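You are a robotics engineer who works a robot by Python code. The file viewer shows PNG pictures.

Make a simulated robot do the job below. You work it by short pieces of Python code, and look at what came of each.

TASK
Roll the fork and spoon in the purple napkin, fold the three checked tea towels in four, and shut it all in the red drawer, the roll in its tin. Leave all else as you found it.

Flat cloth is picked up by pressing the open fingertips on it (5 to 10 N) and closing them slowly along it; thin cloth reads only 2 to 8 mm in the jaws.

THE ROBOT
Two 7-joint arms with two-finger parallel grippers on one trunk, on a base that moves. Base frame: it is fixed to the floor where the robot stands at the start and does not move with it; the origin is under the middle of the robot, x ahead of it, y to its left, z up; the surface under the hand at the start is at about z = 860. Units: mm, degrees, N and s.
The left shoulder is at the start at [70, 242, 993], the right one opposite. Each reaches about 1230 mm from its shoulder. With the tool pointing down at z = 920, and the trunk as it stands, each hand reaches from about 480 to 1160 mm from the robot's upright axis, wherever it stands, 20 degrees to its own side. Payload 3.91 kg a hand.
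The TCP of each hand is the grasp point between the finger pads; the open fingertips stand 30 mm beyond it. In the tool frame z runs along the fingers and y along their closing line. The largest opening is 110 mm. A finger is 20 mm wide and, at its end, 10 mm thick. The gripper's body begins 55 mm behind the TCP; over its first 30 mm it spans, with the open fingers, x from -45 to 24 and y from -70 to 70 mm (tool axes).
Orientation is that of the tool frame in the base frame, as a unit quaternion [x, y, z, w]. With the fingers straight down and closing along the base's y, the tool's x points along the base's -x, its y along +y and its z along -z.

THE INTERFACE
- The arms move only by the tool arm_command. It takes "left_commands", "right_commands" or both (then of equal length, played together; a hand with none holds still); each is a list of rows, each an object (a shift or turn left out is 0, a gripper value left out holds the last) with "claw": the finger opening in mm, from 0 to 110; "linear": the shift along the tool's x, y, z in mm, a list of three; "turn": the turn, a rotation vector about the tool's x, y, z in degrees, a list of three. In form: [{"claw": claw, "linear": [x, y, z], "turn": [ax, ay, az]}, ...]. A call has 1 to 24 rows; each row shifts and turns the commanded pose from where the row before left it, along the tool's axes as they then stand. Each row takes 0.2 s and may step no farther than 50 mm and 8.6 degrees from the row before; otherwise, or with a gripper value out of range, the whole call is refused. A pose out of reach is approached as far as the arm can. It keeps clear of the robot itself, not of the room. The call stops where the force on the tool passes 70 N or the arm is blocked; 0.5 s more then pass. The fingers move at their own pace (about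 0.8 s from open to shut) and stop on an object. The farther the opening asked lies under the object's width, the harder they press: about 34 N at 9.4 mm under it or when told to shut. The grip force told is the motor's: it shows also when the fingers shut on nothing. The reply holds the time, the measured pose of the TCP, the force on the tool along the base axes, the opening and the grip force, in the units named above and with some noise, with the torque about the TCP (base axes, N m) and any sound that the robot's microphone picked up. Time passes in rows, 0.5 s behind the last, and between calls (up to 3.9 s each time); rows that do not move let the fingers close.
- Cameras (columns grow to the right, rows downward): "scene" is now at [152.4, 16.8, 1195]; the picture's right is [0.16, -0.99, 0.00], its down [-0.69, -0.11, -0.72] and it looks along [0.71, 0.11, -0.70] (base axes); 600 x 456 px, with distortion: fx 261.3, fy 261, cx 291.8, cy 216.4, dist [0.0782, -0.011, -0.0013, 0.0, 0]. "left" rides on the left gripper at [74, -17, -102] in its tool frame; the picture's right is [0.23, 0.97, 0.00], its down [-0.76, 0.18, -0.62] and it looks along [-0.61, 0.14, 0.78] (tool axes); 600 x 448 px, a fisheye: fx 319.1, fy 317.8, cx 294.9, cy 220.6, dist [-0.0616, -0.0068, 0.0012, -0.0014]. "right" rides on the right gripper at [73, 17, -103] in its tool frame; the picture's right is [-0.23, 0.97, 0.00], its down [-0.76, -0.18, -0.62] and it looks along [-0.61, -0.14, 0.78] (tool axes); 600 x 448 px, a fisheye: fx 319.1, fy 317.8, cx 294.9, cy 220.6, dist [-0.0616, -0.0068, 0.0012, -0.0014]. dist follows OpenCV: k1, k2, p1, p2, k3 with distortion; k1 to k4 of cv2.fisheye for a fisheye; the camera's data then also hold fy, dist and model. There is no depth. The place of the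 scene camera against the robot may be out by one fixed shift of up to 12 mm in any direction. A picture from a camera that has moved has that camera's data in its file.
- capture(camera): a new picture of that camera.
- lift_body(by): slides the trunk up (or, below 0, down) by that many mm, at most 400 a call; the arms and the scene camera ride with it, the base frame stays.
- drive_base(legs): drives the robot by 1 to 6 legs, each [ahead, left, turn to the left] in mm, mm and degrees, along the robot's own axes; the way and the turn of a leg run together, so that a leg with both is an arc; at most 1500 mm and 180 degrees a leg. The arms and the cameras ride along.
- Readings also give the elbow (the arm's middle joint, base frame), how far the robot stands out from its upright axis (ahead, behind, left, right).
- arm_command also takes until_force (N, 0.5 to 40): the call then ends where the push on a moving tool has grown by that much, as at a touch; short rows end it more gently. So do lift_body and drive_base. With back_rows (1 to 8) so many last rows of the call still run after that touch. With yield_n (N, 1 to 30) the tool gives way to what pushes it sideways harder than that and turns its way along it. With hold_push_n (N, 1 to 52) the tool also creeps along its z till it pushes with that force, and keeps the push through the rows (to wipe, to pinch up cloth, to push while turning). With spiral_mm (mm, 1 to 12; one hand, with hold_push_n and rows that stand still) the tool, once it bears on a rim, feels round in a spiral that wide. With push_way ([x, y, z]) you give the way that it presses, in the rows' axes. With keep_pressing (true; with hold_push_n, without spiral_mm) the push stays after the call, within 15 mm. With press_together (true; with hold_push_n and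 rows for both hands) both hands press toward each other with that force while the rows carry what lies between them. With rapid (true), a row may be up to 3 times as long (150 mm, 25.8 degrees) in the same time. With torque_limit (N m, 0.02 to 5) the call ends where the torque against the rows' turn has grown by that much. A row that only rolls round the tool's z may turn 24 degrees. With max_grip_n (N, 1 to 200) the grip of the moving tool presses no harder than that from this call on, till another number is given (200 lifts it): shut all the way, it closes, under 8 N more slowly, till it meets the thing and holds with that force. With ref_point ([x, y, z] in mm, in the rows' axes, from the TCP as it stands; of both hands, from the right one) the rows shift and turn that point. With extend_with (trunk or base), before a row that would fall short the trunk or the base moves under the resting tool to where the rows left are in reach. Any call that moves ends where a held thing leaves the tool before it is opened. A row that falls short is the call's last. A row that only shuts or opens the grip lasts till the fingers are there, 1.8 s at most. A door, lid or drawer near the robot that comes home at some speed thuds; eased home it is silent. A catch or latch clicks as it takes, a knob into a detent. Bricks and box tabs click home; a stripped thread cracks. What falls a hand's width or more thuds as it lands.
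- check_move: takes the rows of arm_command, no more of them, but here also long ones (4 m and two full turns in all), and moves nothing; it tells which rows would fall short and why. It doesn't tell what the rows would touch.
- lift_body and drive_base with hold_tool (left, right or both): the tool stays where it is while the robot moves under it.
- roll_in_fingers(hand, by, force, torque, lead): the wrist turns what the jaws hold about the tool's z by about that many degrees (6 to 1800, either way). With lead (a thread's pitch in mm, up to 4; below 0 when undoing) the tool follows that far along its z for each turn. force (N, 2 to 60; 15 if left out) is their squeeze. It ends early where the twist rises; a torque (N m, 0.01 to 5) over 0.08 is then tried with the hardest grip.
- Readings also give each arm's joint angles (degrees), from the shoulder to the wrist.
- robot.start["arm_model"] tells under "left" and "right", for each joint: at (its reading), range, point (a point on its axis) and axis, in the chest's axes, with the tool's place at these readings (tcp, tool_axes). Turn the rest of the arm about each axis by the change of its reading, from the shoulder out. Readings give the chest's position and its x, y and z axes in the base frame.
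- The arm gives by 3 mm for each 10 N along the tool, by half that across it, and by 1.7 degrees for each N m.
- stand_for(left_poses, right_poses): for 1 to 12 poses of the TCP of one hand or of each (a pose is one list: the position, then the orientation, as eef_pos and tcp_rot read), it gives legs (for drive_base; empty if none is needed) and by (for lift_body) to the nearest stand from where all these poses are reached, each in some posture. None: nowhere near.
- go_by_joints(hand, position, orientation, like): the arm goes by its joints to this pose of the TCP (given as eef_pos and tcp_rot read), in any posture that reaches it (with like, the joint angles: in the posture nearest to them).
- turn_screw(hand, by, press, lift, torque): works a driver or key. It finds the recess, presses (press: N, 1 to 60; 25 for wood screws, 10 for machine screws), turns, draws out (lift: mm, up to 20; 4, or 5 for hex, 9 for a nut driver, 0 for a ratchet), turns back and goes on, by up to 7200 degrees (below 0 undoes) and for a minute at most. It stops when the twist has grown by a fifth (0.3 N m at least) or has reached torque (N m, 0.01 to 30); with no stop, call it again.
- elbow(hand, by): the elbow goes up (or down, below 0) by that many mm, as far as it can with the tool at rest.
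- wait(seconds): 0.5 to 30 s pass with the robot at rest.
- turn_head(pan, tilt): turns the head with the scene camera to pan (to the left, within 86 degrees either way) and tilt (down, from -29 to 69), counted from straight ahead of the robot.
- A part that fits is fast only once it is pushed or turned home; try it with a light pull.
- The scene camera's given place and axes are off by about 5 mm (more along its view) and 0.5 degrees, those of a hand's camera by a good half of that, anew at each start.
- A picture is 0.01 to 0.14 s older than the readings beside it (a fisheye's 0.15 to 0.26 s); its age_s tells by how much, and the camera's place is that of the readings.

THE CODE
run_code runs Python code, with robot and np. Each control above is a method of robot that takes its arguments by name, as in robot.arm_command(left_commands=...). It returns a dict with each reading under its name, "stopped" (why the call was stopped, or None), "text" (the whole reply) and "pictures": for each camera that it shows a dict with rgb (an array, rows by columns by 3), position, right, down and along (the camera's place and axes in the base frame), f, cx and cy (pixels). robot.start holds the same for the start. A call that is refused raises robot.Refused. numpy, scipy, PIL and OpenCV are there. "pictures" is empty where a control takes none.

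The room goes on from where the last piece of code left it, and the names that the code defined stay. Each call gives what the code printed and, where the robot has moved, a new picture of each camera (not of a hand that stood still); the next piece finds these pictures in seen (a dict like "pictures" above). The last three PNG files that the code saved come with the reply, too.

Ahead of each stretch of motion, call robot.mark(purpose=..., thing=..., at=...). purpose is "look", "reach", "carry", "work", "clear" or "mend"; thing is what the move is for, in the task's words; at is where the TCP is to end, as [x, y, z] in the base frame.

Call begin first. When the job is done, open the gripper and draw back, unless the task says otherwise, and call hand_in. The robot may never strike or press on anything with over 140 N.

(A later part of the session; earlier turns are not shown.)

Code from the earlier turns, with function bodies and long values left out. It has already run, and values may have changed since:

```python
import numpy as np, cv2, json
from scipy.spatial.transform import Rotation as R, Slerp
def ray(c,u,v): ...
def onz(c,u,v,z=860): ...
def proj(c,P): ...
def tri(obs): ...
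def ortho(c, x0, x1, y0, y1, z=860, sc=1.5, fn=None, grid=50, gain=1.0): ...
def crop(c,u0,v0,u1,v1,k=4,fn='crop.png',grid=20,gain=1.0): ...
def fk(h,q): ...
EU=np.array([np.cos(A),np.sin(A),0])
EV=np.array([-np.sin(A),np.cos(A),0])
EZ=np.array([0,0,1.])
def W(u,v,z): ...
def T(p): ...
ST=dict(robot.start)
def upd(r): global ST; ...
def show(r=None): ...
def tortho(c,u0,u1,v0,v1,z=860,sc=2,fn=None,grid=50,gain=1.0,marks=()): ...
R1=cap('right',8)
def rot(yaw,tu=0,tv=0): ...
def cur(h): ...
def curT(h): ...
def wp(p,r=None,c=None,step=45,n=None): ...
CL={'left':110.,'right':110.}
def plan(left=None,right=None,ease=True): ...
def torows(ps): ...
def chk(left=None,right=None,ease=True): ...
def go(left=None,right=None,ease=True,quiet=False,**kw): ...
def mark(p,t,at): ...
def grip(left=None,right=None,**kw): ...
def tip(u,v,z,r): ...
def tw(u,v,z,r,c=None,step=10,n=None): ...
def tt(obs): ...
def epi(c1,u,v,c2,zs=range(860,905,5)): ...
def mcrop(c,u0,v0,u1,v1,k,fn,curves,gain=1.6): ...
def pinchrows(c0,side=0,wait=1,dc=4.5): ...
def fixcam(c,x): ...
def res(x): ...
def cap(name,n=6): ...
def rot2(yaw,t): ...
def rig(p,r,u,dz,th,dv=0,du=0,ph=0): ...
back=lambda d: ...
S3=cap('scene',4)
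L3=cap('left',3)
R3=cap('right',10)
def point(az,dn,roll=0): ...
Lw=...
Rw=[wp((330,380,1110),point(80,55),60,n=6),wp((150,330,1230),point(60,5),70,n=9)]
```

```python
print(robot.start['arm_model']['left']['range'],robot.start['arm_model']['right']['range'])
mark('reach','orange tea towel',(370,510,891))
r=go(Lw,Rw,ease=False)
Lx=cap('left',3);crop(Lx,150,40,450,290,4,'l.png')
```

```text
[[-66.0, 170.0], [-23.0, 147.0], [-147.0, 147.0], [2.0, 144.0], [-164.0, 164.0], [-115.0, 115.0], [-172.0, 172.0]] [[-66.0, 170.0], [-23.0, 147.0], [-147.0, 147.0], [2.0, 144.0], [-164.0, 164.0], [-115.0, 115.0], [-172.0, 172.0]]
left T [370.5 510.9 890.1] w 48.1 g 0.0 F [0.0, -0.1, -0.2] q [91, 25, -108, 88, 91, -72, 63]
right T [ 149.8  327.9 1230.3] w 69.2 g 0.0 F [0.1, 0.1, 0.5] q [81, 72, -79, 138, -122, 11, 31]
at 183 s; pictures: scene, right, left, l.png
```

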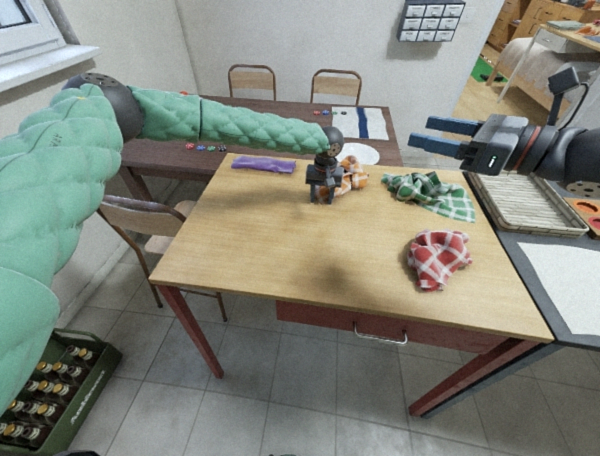

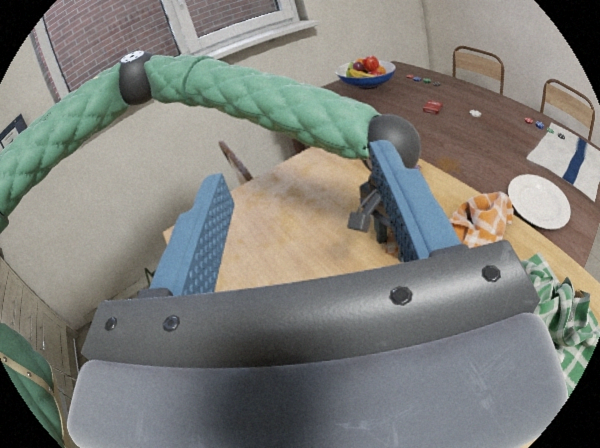

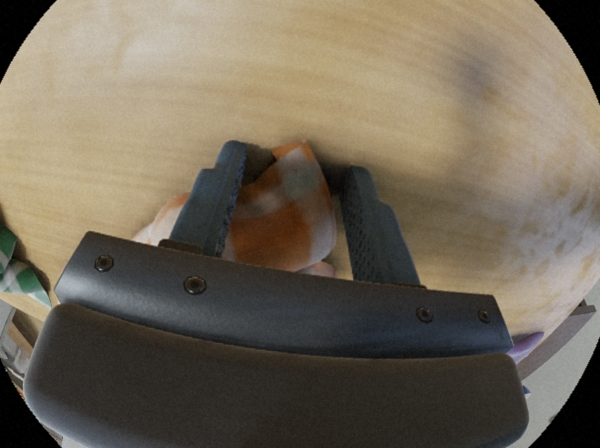

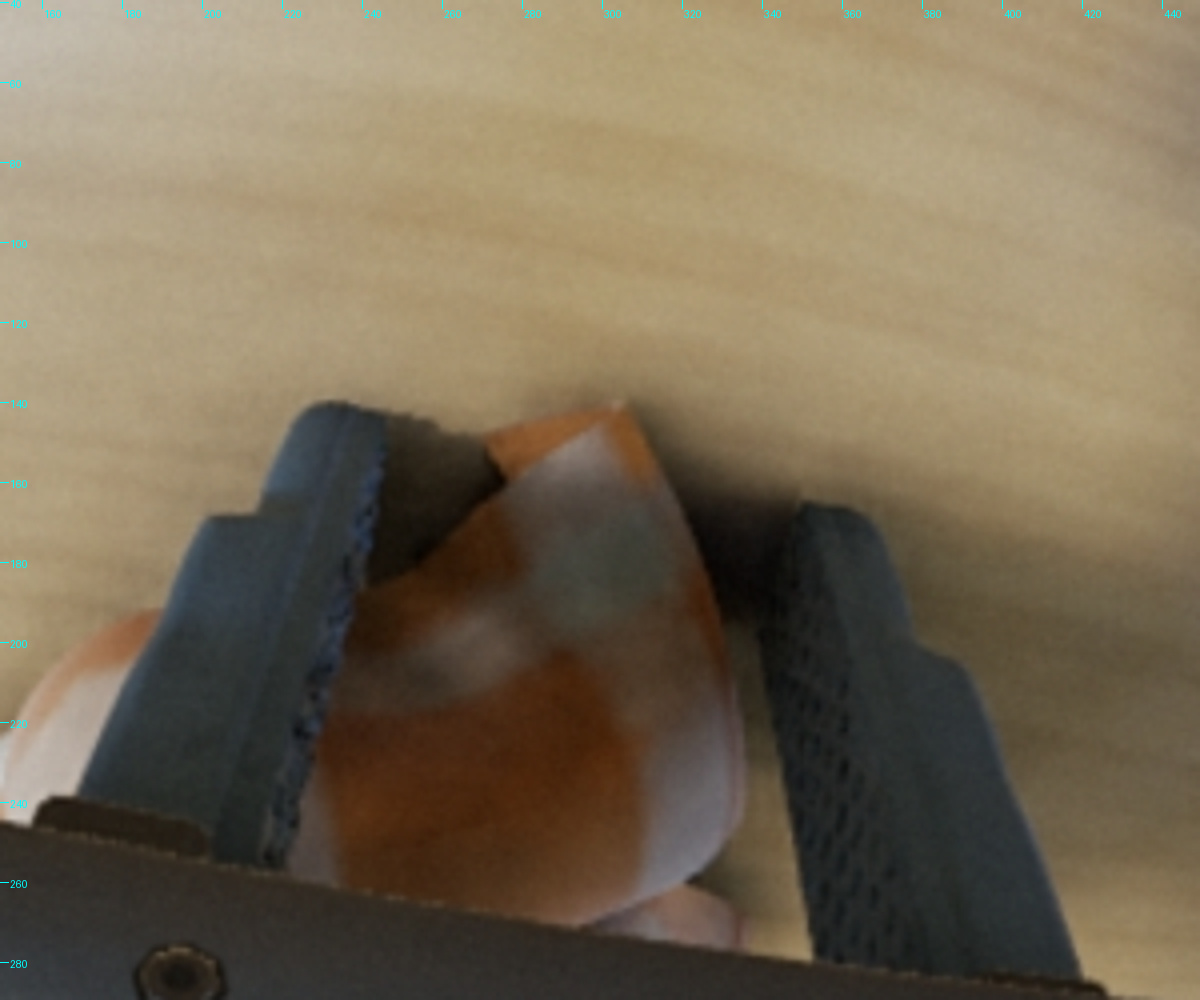

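```python
mark('reach','orange tea towel',(370,510,890))
r=upd(robot.arm_command(left_commands=pinchrows(48,0,0,8)));CL['left']=0.;show(r)
if ST['left_width']>0.8:
    mark('carry','orange tea towel',(300,590,1380))
    r=go([wp((372,508,960),rot(0),None,25),wp((385,520,1120),rot(0),None,45),wp((300,590,1380),rot(0,-15),None,45)])
    S4=cap('scene',4);R4=cap('right',4);L4=cap('left',2)
    crop(S4,200,0,420,260,4,'s.png');crop(R4,150,0,450,300,4,'r.png')
```

```text
left T [370.2 510.6 890.4] w 3.0 g 22.2 F [0.2, -0.1, 1.2] q [91, 25, -108, 88, 91, -72, 63]
right T [ 149.7  327.9 1230.3] w 69.2 g 0.1 F [0.0, 0.2, 0.3] q [81, 72, -79, 138, -122, 11, 31]
left T [ 299.   589.5 1380.4] w 3.0 g 22.4 F [-0.2, 0.2, -0.6] q [121, 37, -95, 100, 103, -92, 63]
right T [ 149.4  328.2 1230.4] w 69.2 g 0.0 F [0.1, 0.0, 0.2] q [81, 72, -79, 138, -121, 10, 31]
at 193 s; pictures: scene, left, s.png, r.png
```

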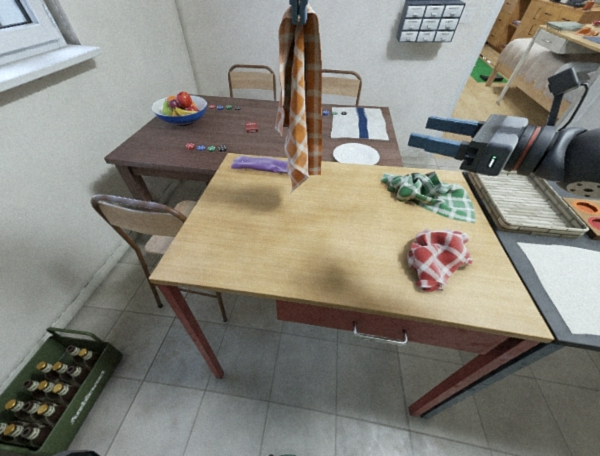

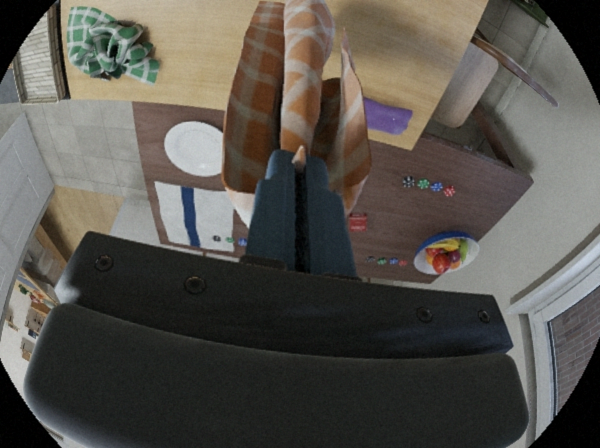

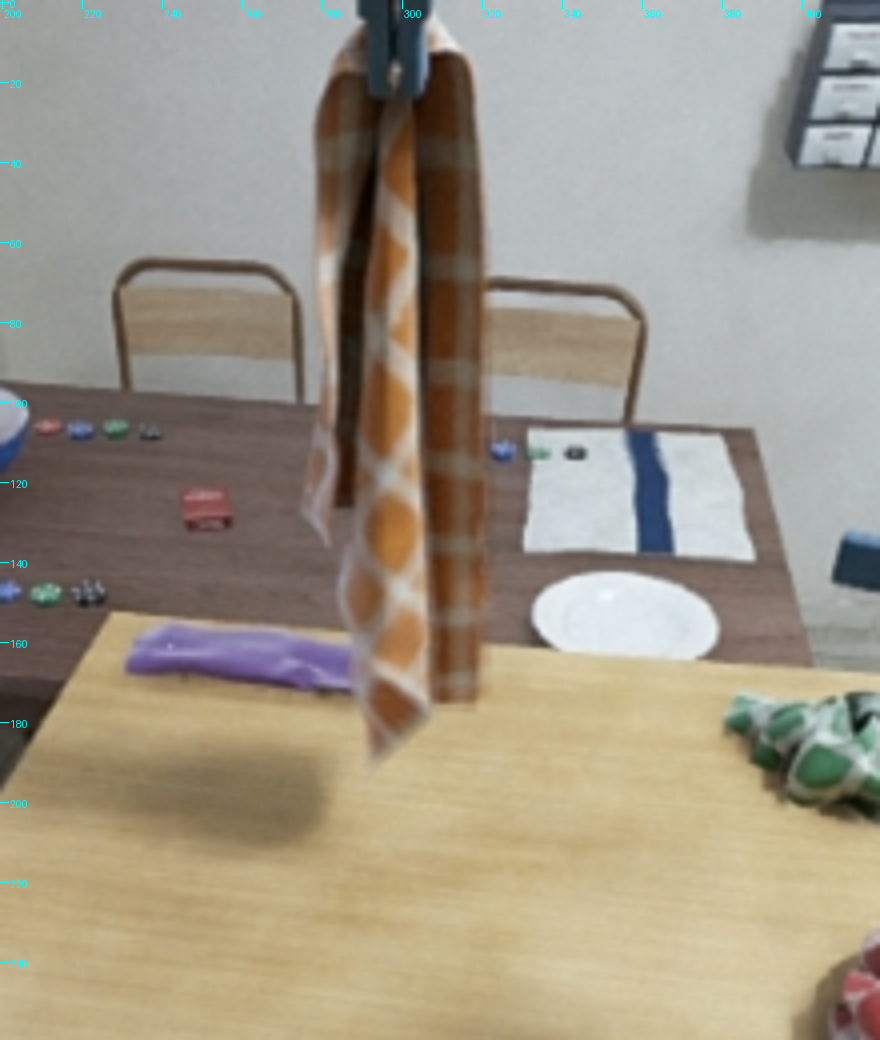

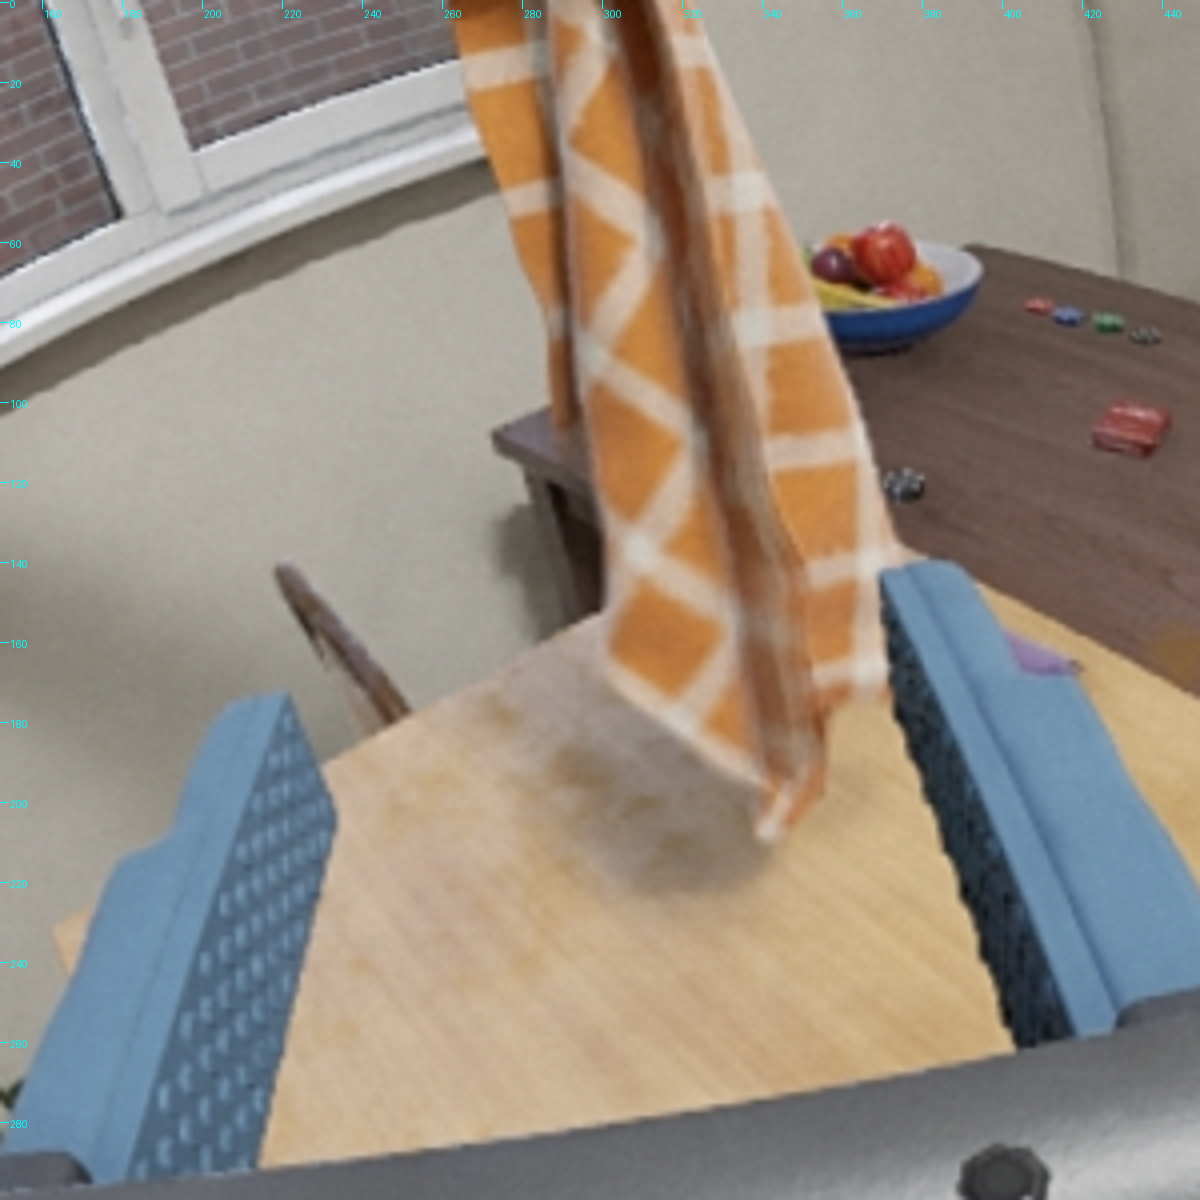

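```python
S4=cap('scene',8);R4=cap('right',6);L4=cap('left',6)
crop(L4,200,0,400,240,5,'l.png',grid=10);crop(S4,265,90,335,200,10,'s.png',grid=5)
print('diag',tt([(S4,292.5,190.5),(R4,342,209)]))
print('short',tt([(S4,281,135),(L4,345,28)]))
print('long',tt([(S4,318.5,174),(R4,355,177)]),tt([(S4,318.5,174),(L4,260,2)]))
```

```text
diag (array([337.4, 604.6, 920.6]), array([0.3, 0.3]))
short (array([ 293.2,  627. , 1129.9]), array([0.4, 0.4]))
long (array([ 319.2,  531. , 1024.1]), array([15.7, 15.7])) (array([ 312.7,  523.5, 1011.1]), array([2.3, 2.3]))
at 193 s; pictures: l.png, s.png
```

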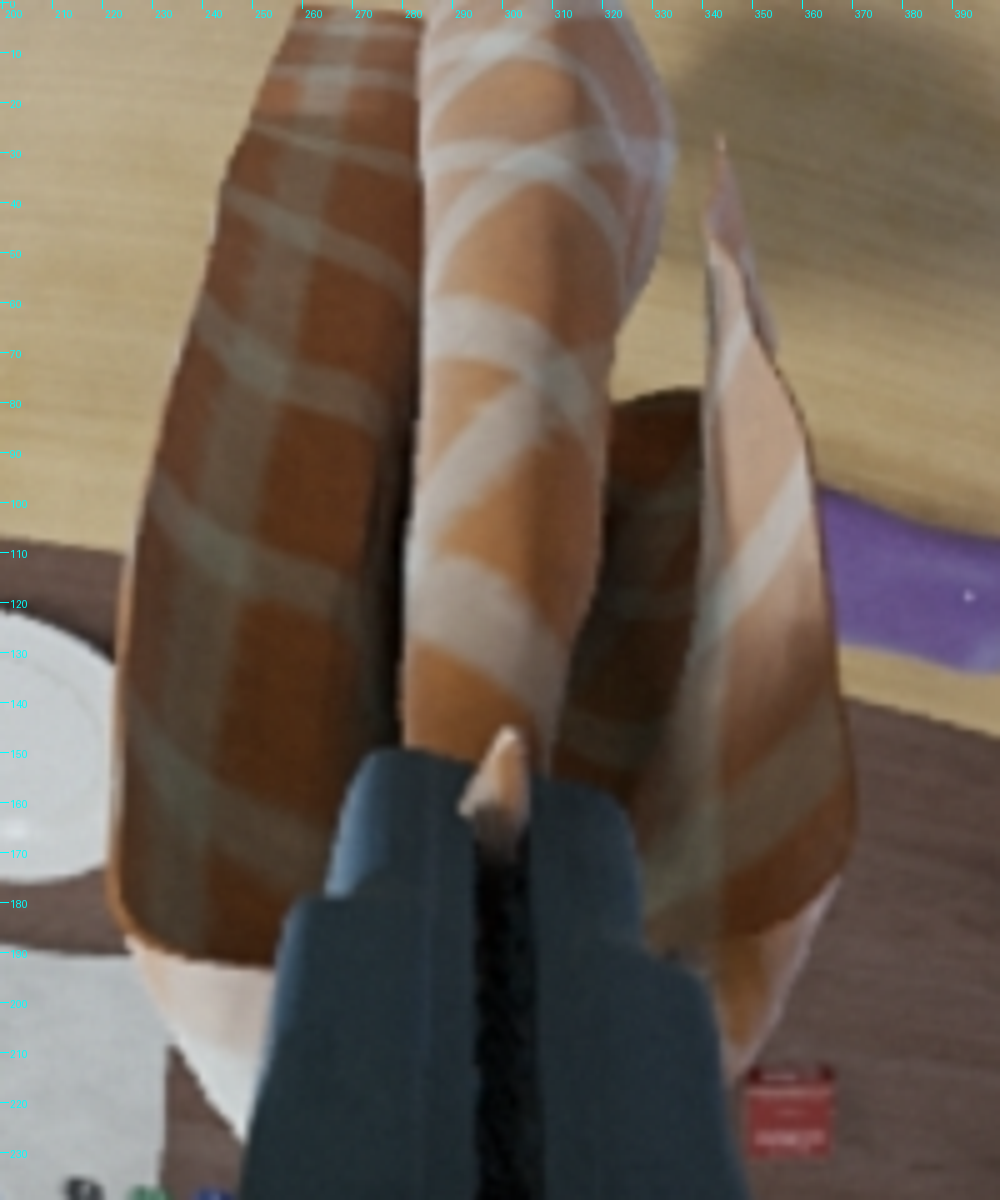

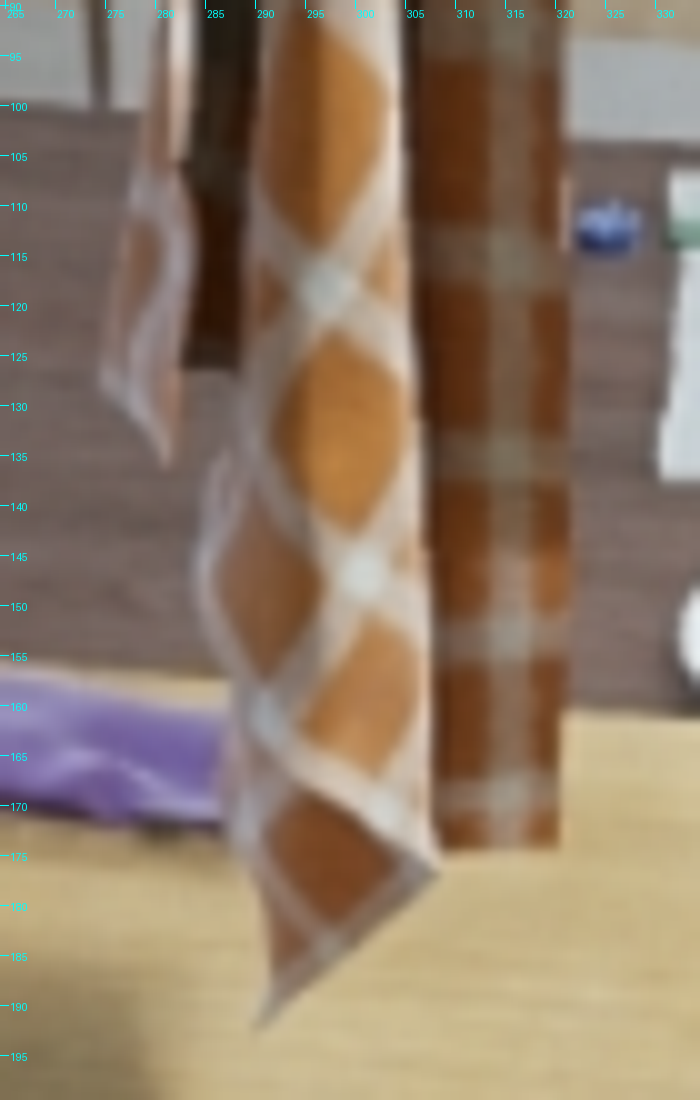

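```python
S4=cap('scene',3);R4=cap('right',3);L4=cap('left',3)
crop(R4,290,90,400,220,9,'r.png',grid=10);crop(S4,280,130,335,200,12,'s.png',grid=5);crop(L4,230,0,330,60,10,'l.png',grid=10)
```

```text
at 193 s; pictures: r.png, s.png, l.png
```

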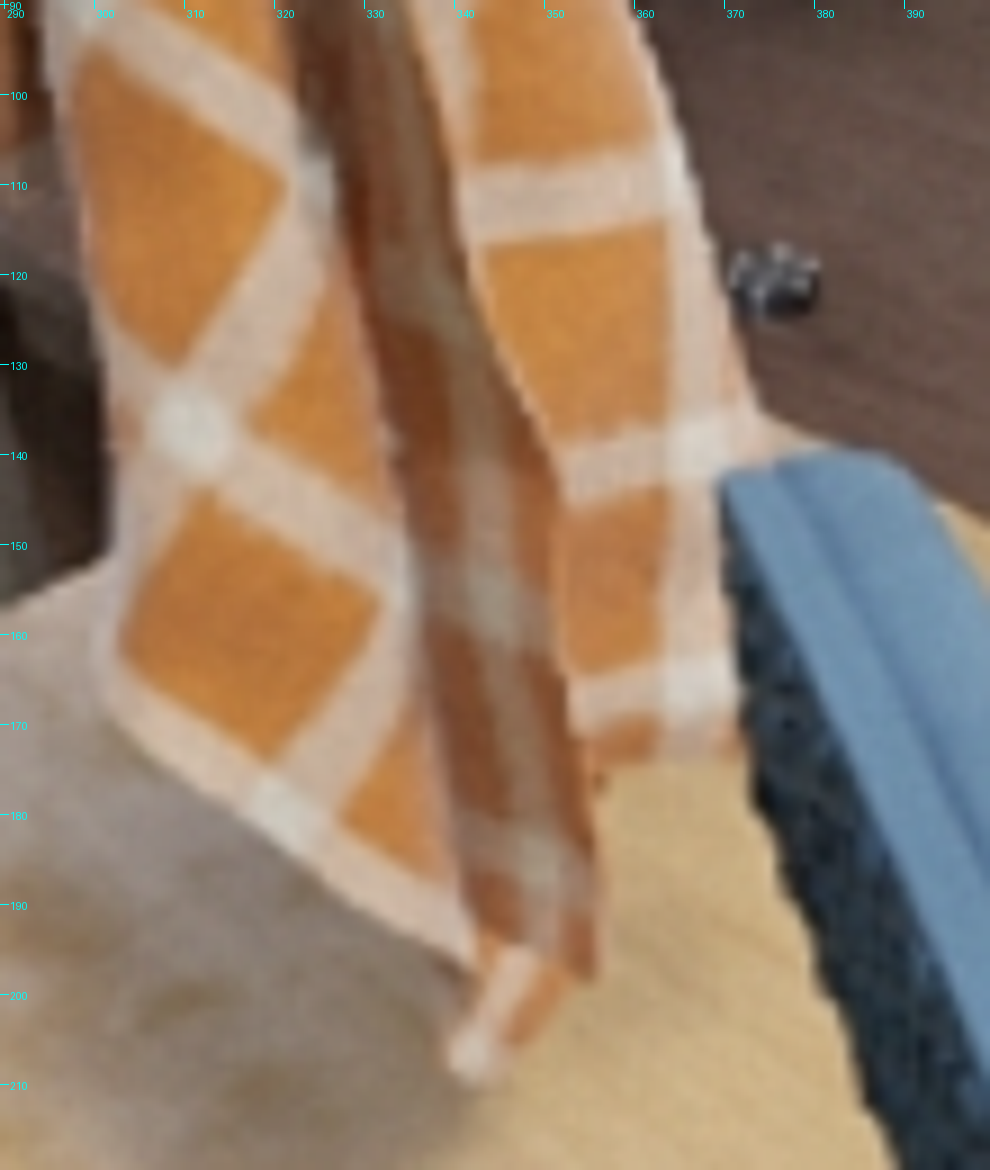

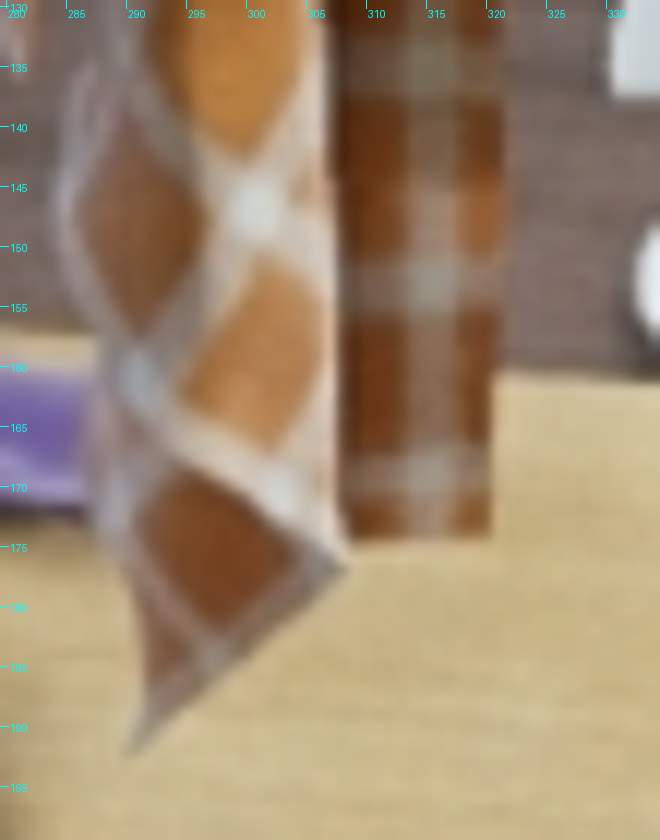

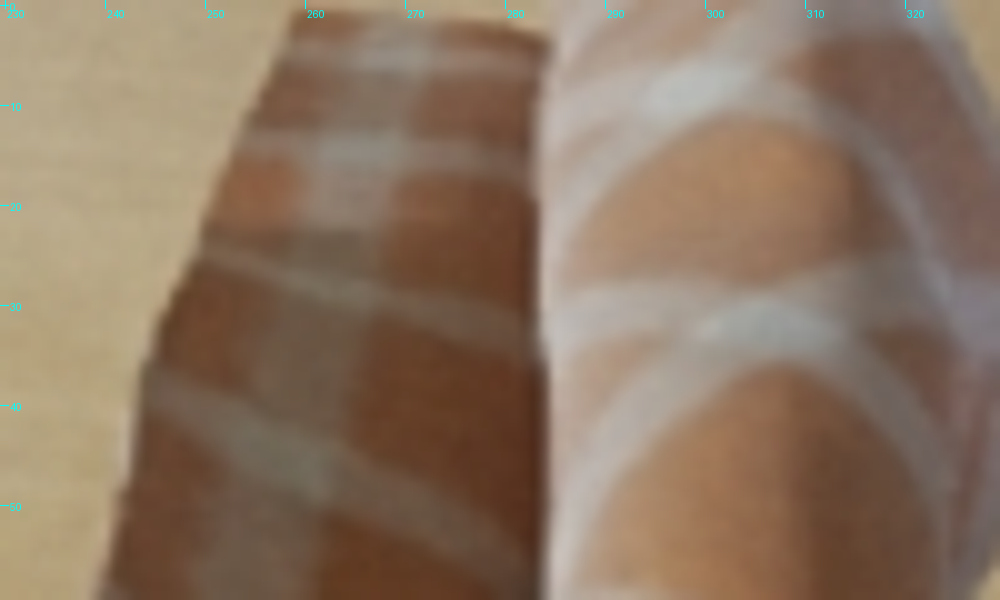

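```python
c,res=tt([(S4,320.3,174.3),(R4,356,198),(L4,258.5,0.5)]);print('corner',c,res)
print('cross',tt([(S4,315.3,169.3),(R4,349,186),(L4,268.5,5)]))
print('cross2',tt([(S4,315.3,153),(R4,344,156),(L4,266,14.5)]))
print('fold low',tt([(S4,308,177),(R4,300.5,167)]),'fold cross',tt([(S4,300.7,147),(R4,311,137),(L4,306,32)]))
for cam,x,y in[(S4,308,174.5),(R4,342,195),(L4,284,3),(R4,372,174),(R4,357,175)]: print(T(onz(cam,x,y,c[2])).round())
```

```text
corner [ 311.2  519.9 1013.4] [1.9 2.4 1.2]
cross (array([ 312.9,  535.6, 1026.5]), array([1.2, 1.8, 0.9]))
cross2 (array([ 314.6,  539.1, 1076.4]), array([0.9, 1.9, 1.2]))
fold low (array([ 249.7,  554.8, 1064.5]), array([18.7, 18.7])) fold cross (array([ 310.2,  586.8, 1095.5]), array([ 8.6, 10.1, 10.9]))
[ 301.  555. 1013.]
[ 304.  542. 1013.]
[ 308.  554. 1013.]
[ 369.  547. 1013.]
[ 350.  563. 1013.]
at 193 s; pictures: none, as the robot has not moved
```

```python
rg=point(90,0)
Rw=[wp((290,420,1060),point(85,2),50,40),wp((311,470,1028),rg,42,30),wp((311,519,1028),rg,42,18)]
chk(None,Rw)
mark('reach','orange tea towel',(311,519,1028))
r=go(None,Rw)
Rx=cap('right',3);Sx=cap('scene',3);crop(Rx,180,0,420,280,4,'r.png');crop(Sx,260,100,400,220,8,'s.png')
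```

```text
14 rows; every row is in reach
left T [ 299.5  590.9 1379.7] w 3.0 g 22.5 F [-0.1, 0.0, -0.4] q [121, 37, -95, 101, 103, -92, 63]
right T [ 310.6  522.1 1028.2] w 42.0 g 0.1 F [0.1, 0.3, 0.5] q [99, 33, -125, 99, -131, -40, 36]
at 197 s; pictures: scene, right, r.png, s.png
```

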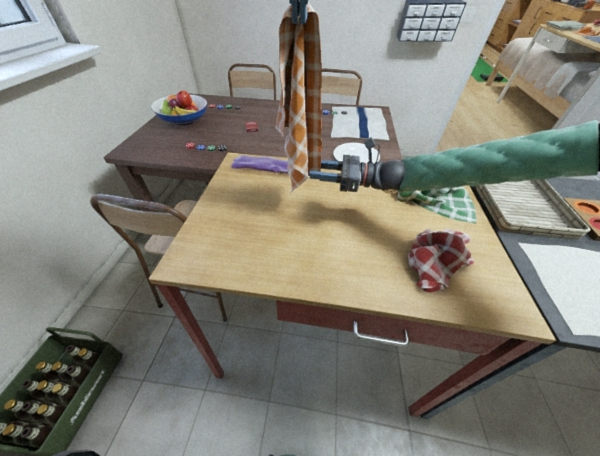

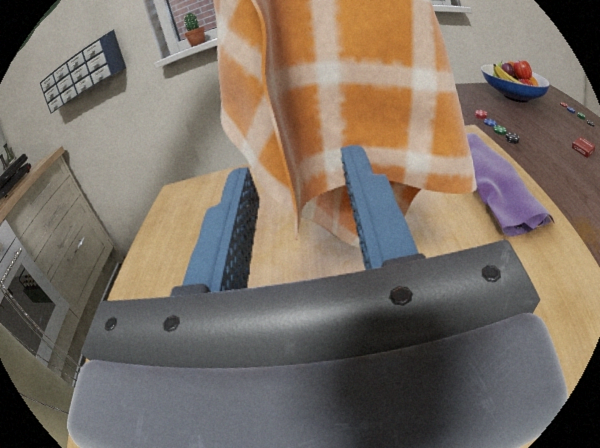

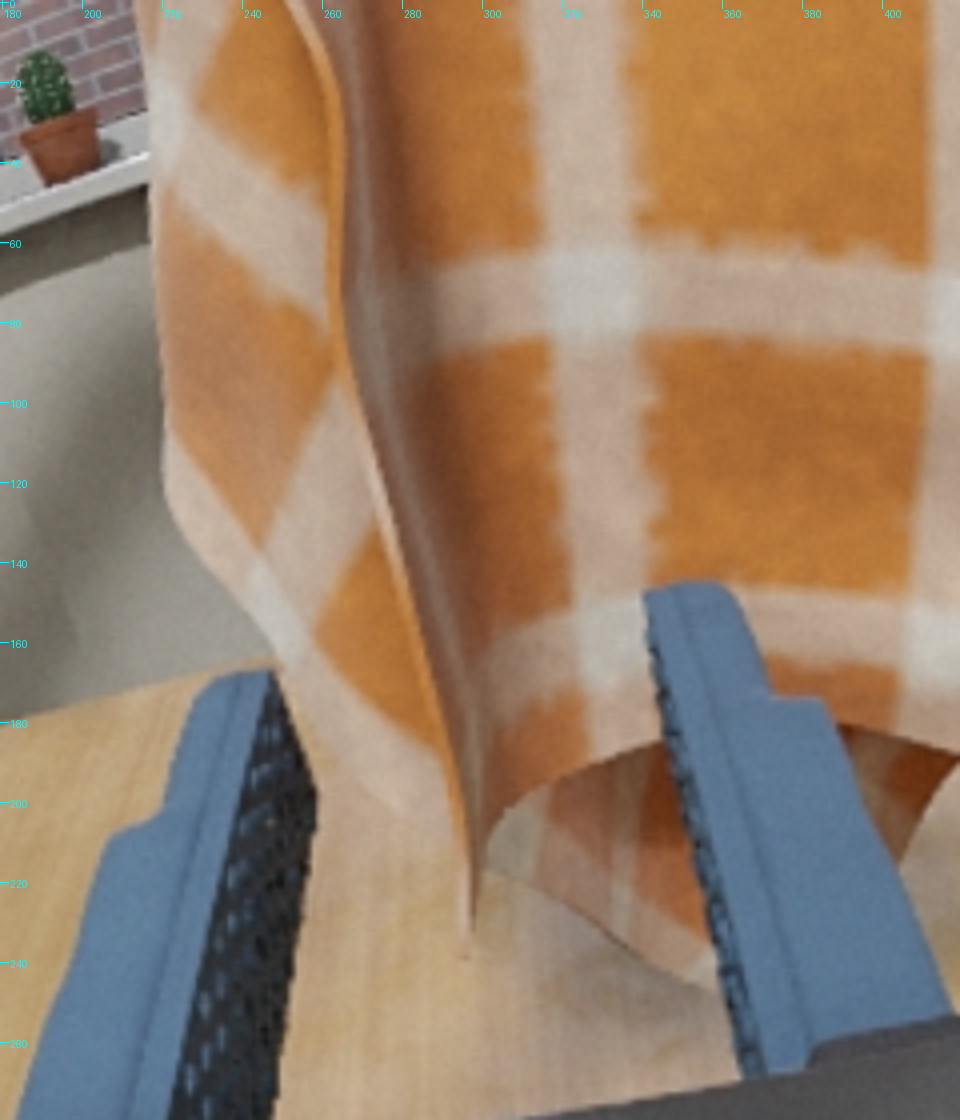

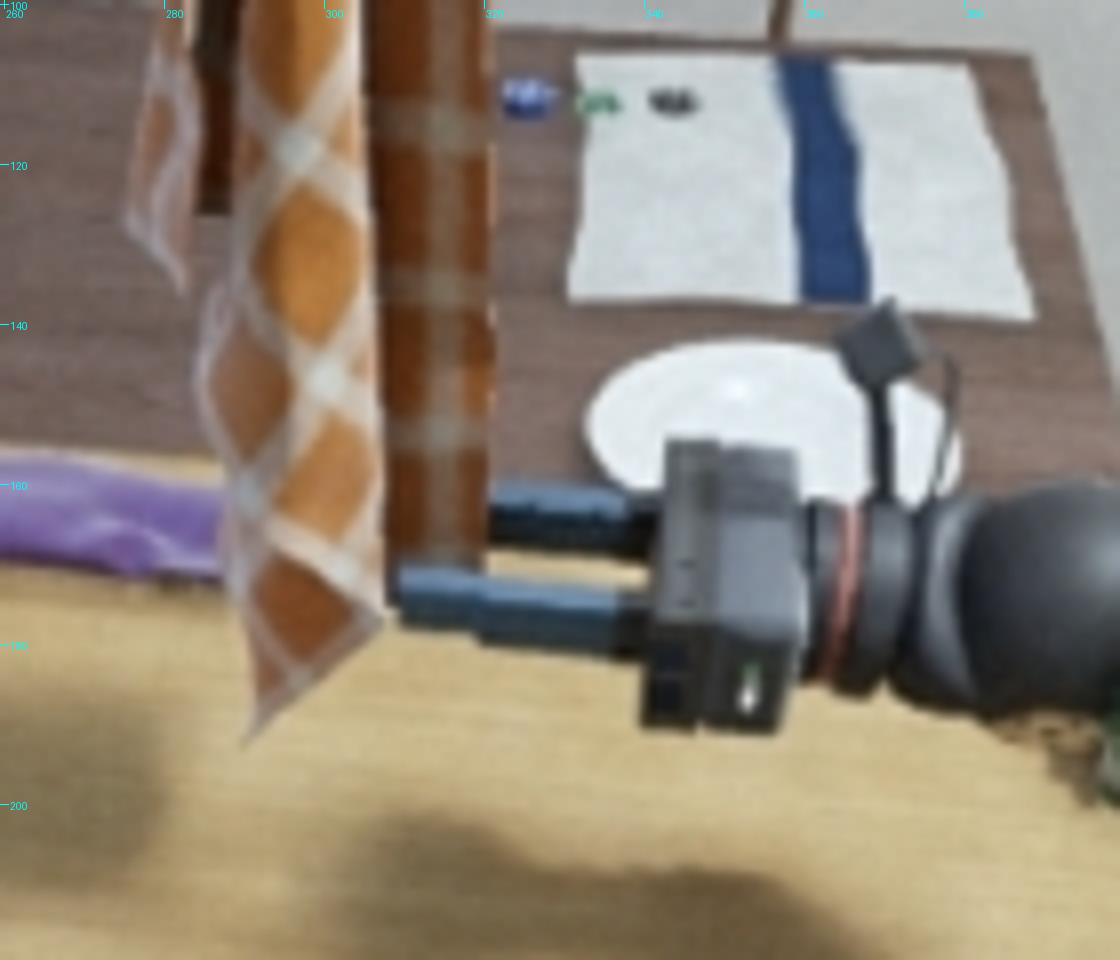

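```python
r=grip(None,0)
if ST['right_width']>0.3:
    Lw=[];Rw=[]
    for f in(0.2,0.4,0.6,0.8,1.0):
        a=np.radians(12+78*f);M=np.array([308,556,1195.])*(1-f)+np.array([200,700,1165.])*f+np.array([0,0,40*np.sin(np.pi*f)])
        d=np.array([0,np.sin(a),np.cos(a)])*(322+8*f)/2
        Lw.append(tw(*(M+d),rot(-55*f,-15+15*f),None,40))
        rr=point(90,90*f);Rw.append(wp(T(W(*(M-d))-rr.apply([10,0,0.])),rr,None,40))
    chk(Lw,Rw)
    mark('work','orange tea towel',(200,525,1165))
    r=go(Lw,Rw)
    S5=cap('scene',4);crop(S5,120,40,380,280,4,'s.png')
```

```text
left T [ 299.4  590.8 1379.8] w 3.0 g 22.1 F [-0.2, -0.3, -0.5] q [121, 37, -95, 101, 103, -92, 63]
right T [ 311.   522.6 1028.5] w 2.1 g 33.8 F [0.0, 0.2, 0.2] q [99, 33, -125, 99, -131, -40, 36]
17 rows; right hand would fall short: row 9, 10, 11, 12, 13, 14, 15, 16, 17 (row 9: joint 3, 5 at its end (1 is at the shoulder); short by 3.0 mm and 2.0 degrees; another posture of the arm reaches the last pose; with extend_with the robot looks for a place from which the rows are in reach)
left T [ 246.5  765.  1342.9] w 3.0 g 22.1 F [-0.1, 0.0, -0.6] q [119, 54, -94, 108, 106, -100, 25]
right T [ 250.3  498.  1112. ] w 2.1 g 33.3 F [-0.3, 0.1, 0.4] q [134, 20, -147, 112, -164, -24, 85]
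at 203 s; pictures: scene, right, left, s.png
```

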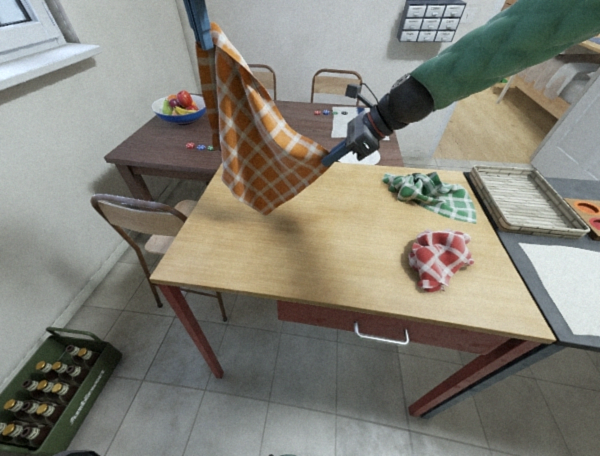

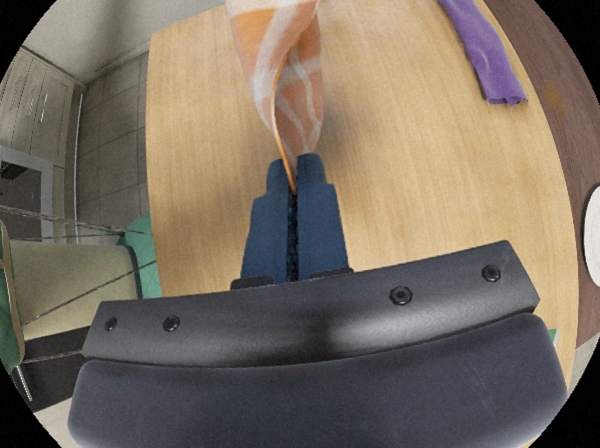

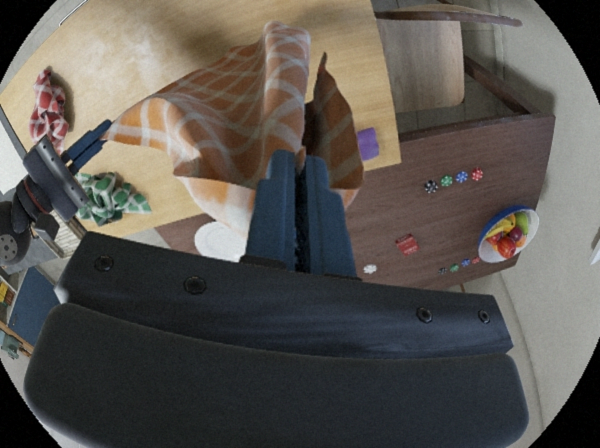

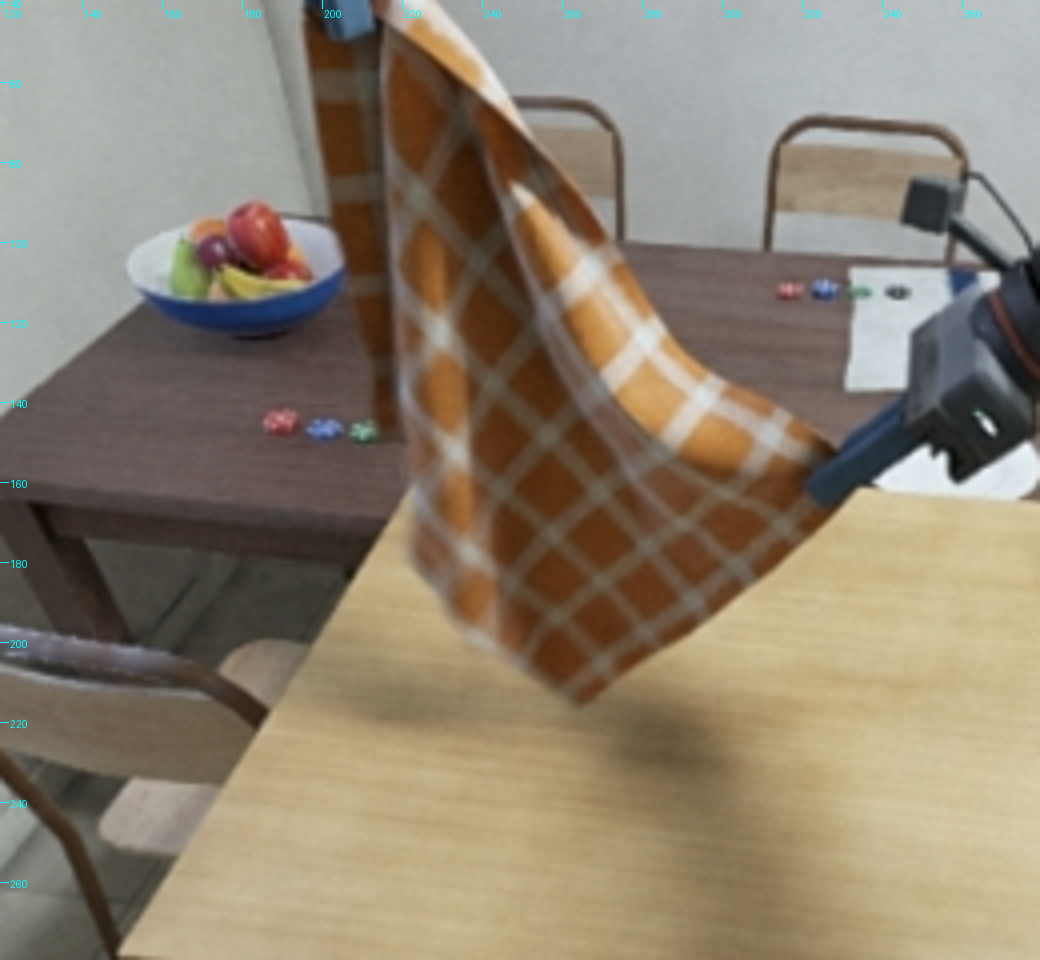

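```python
def azel(d):
    d=d/np.linalg.norm(d);return round(np.degrees(np.arctan2(d@EV,d@EU))),round(-np.degrees(np.arcsin(d[2])))
def arm(h):
    p,r=cur(h);w=p-190*r.apply([0,0,1.]);e=np.array(ST[h+'_elbow'],float)
    print(h,'elbow',T(e).round(),'wrist',T(w).round(),'fore',azel(w-e),'tool',azel(r.apply([0,0,1.])))
print([k for k in ST if 'elbow' in k]);arm('right')
def chk(left=None,right=None,ease=True,quiet=False):
    rows,ps=plan(left,right,ease);n=len(next(iter(rows.values())))
    if n>24:
        k=int(np.ceil(n/24))
        rows={h:torows(p[::k]+([p[-1]] if (len(p)-1)%k else [])) for h,p in ps.items()}
    r=robot.check_move(**{h+'_commands':v for h,v in rows.items()})
    if not quiet: print(n,'rows;',r['text'][:420])
    return 'every row is in reach' in r['text']
def att(p,rr): return T(W(*p)-rr.apply([10,0,0.]))
for az,dn in[(60,30),(50,35),(45,25),(60,15),(35,35),(70,10)]:
    r1=point(az,dn);r2=point(az-10,dn+30,0)
    Rw=[wp(att((245,505,1125),r1),r1),wp(att((225,520,1150),r2),r2),wp(att((200,535,1165),rot(-90)),rot(-90))]
    print(az,dn,end=' ');chk(None,Rw)
```

```text
['left_elbow', 'right_elbow']
right elbow [  -4.   65. 1576.] wrist [ 250.  366. 1248.] fore (50, 40) tool (90, 46)
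60 30 17 rows; every row is in reach
50 35 18 rows; every row is in reach
45 25 20 rows; every row is in reach
60 15 20 rows; every row is in reach
35 35 22 rows; every row is in reach
70 10 18 rows; every row is in reach
at 206 s; pictures: scene
```

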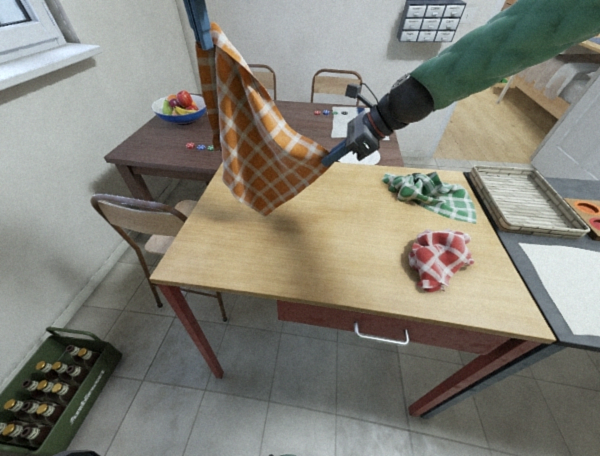

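```python
for az,dn in[(60,30),(55,35),(50,38),(60,38),(65,30)]:
    r1=point(az,dn)*R.from_rotvec([0,0,np.radians(-15)]);r2=point(az-3,dn+28,-22)
    Rw=[wp(att((245,505,1125),r1),r1),wp(att((225,520,1150),r2),r2),wp(att((200,535,1165),rot(-90)),rot(-90))]
    rows,_=plan(None,Rw,False);rows=rows['right']
    out=[]
    for ex in(-100,100):
        r=robot.check_move(right_commands=rows+[dict(turn=[0,0,ex])]);out.append(r['text'][:110])
    print(az,dn,len(rows),out)
```

```text
60 30 13 ['right hand would fall short: row 7 (row 7: joint 3 at its end (1 is at the shoulder); short by 4.0 mm and 3.0 ', 'right hand would fall short: row 7 (row 7: joint 3 at its end (1 is at the shoulder); short by 4.0 mm and 3.0 ']
55 35 12 ['right hand would fall short: row 7 (row 7: joint 3 at its end (1 is at the shoulder); short by 8.0 mm and 6.0 ', 'right hand would fall short: row 7 (row 7: joint 3 at its end (1 is at the shoulder); short by 8.0 mm and 6.0 ']
50 38 12 ['every row is in reach', 'every row is in reach']
60 38 11 ['right hand would fall short: row 5 (row 5: joint 3 at its end (1 is at the shoulder); short by 8.0 mm and 6.0 ', 'right hand would fall short: row 5 (row 5: joint 3 at its end (1 is at the shoulder); short by 8.0 mm and 6.0 ']
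65 30 12 ['right hand would fall short: row 7, 8, 9, 10, 11, 12, 13 (row 7: joint 3, 5 at its end (1 is at the shoulder);', 'right hand would fall short: row 7, 8, 9, 10, 11, 12, 13 (row 7: joint 3, 5 at its end (1 is at the shoulder);']
at 206 s; pictures: scene
```

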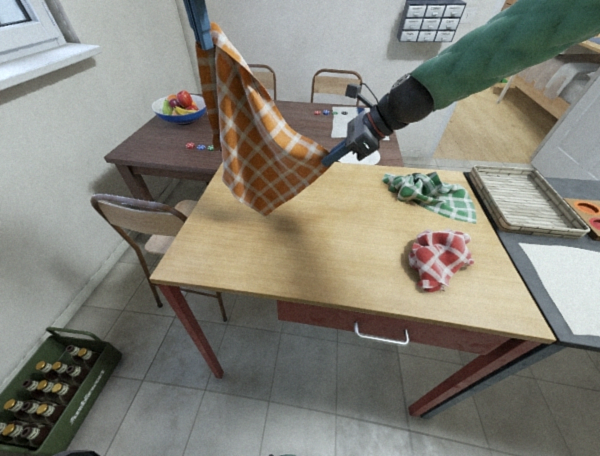

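```python
def sgo(left=None,right=None,ease=True,**kw):
    if not chk(left,right,ease,quiet=True):
        chk(left,right,ease);raise RuntimeError('not in reach')
    return go(left,right,ease,**kw)
az,dn=50,38
r1=point(az,dn)*R.from_rotvec([0,0,np.radians(-15)]);r2=point(az-3,dn+28,-22)
Rw=[wp(att((245,505,1125),r1),r1,n=5),wp(att((225,520,1150),r2),r2,n=4),wp(att((200,535,1165),rot(-90)),rot(-90),n=5)]
Lw=[tw(235,780,1280,rot(-40,-4),None,40),tw(215,830,1220,rot(-50,0),None,40),tw(200,865,1165,rot(-60,0),None,40)]
mark('work','orange tea towel',(200,525,1165))
r=sgo(Lw,Rw,ease=False)
S5=cap('scene',4);crop(S5,100,40,380,290,4,'s.png')
```

```text
left T [ 201.2  862.3 1194.5] w 3.0 g 22.5 F [0.0, -0.2, -0.4] q [110, 67, -96, 115, 102, -97, -12]
right T [ 201.5  524.  1164.3] w 2.1 g 33.9 F [-0.4, 0.1, 0.0] q [132, 17, -126, 110, -55, 62, -19]
at 212 s; pictures: scene, right, left, s.png
```

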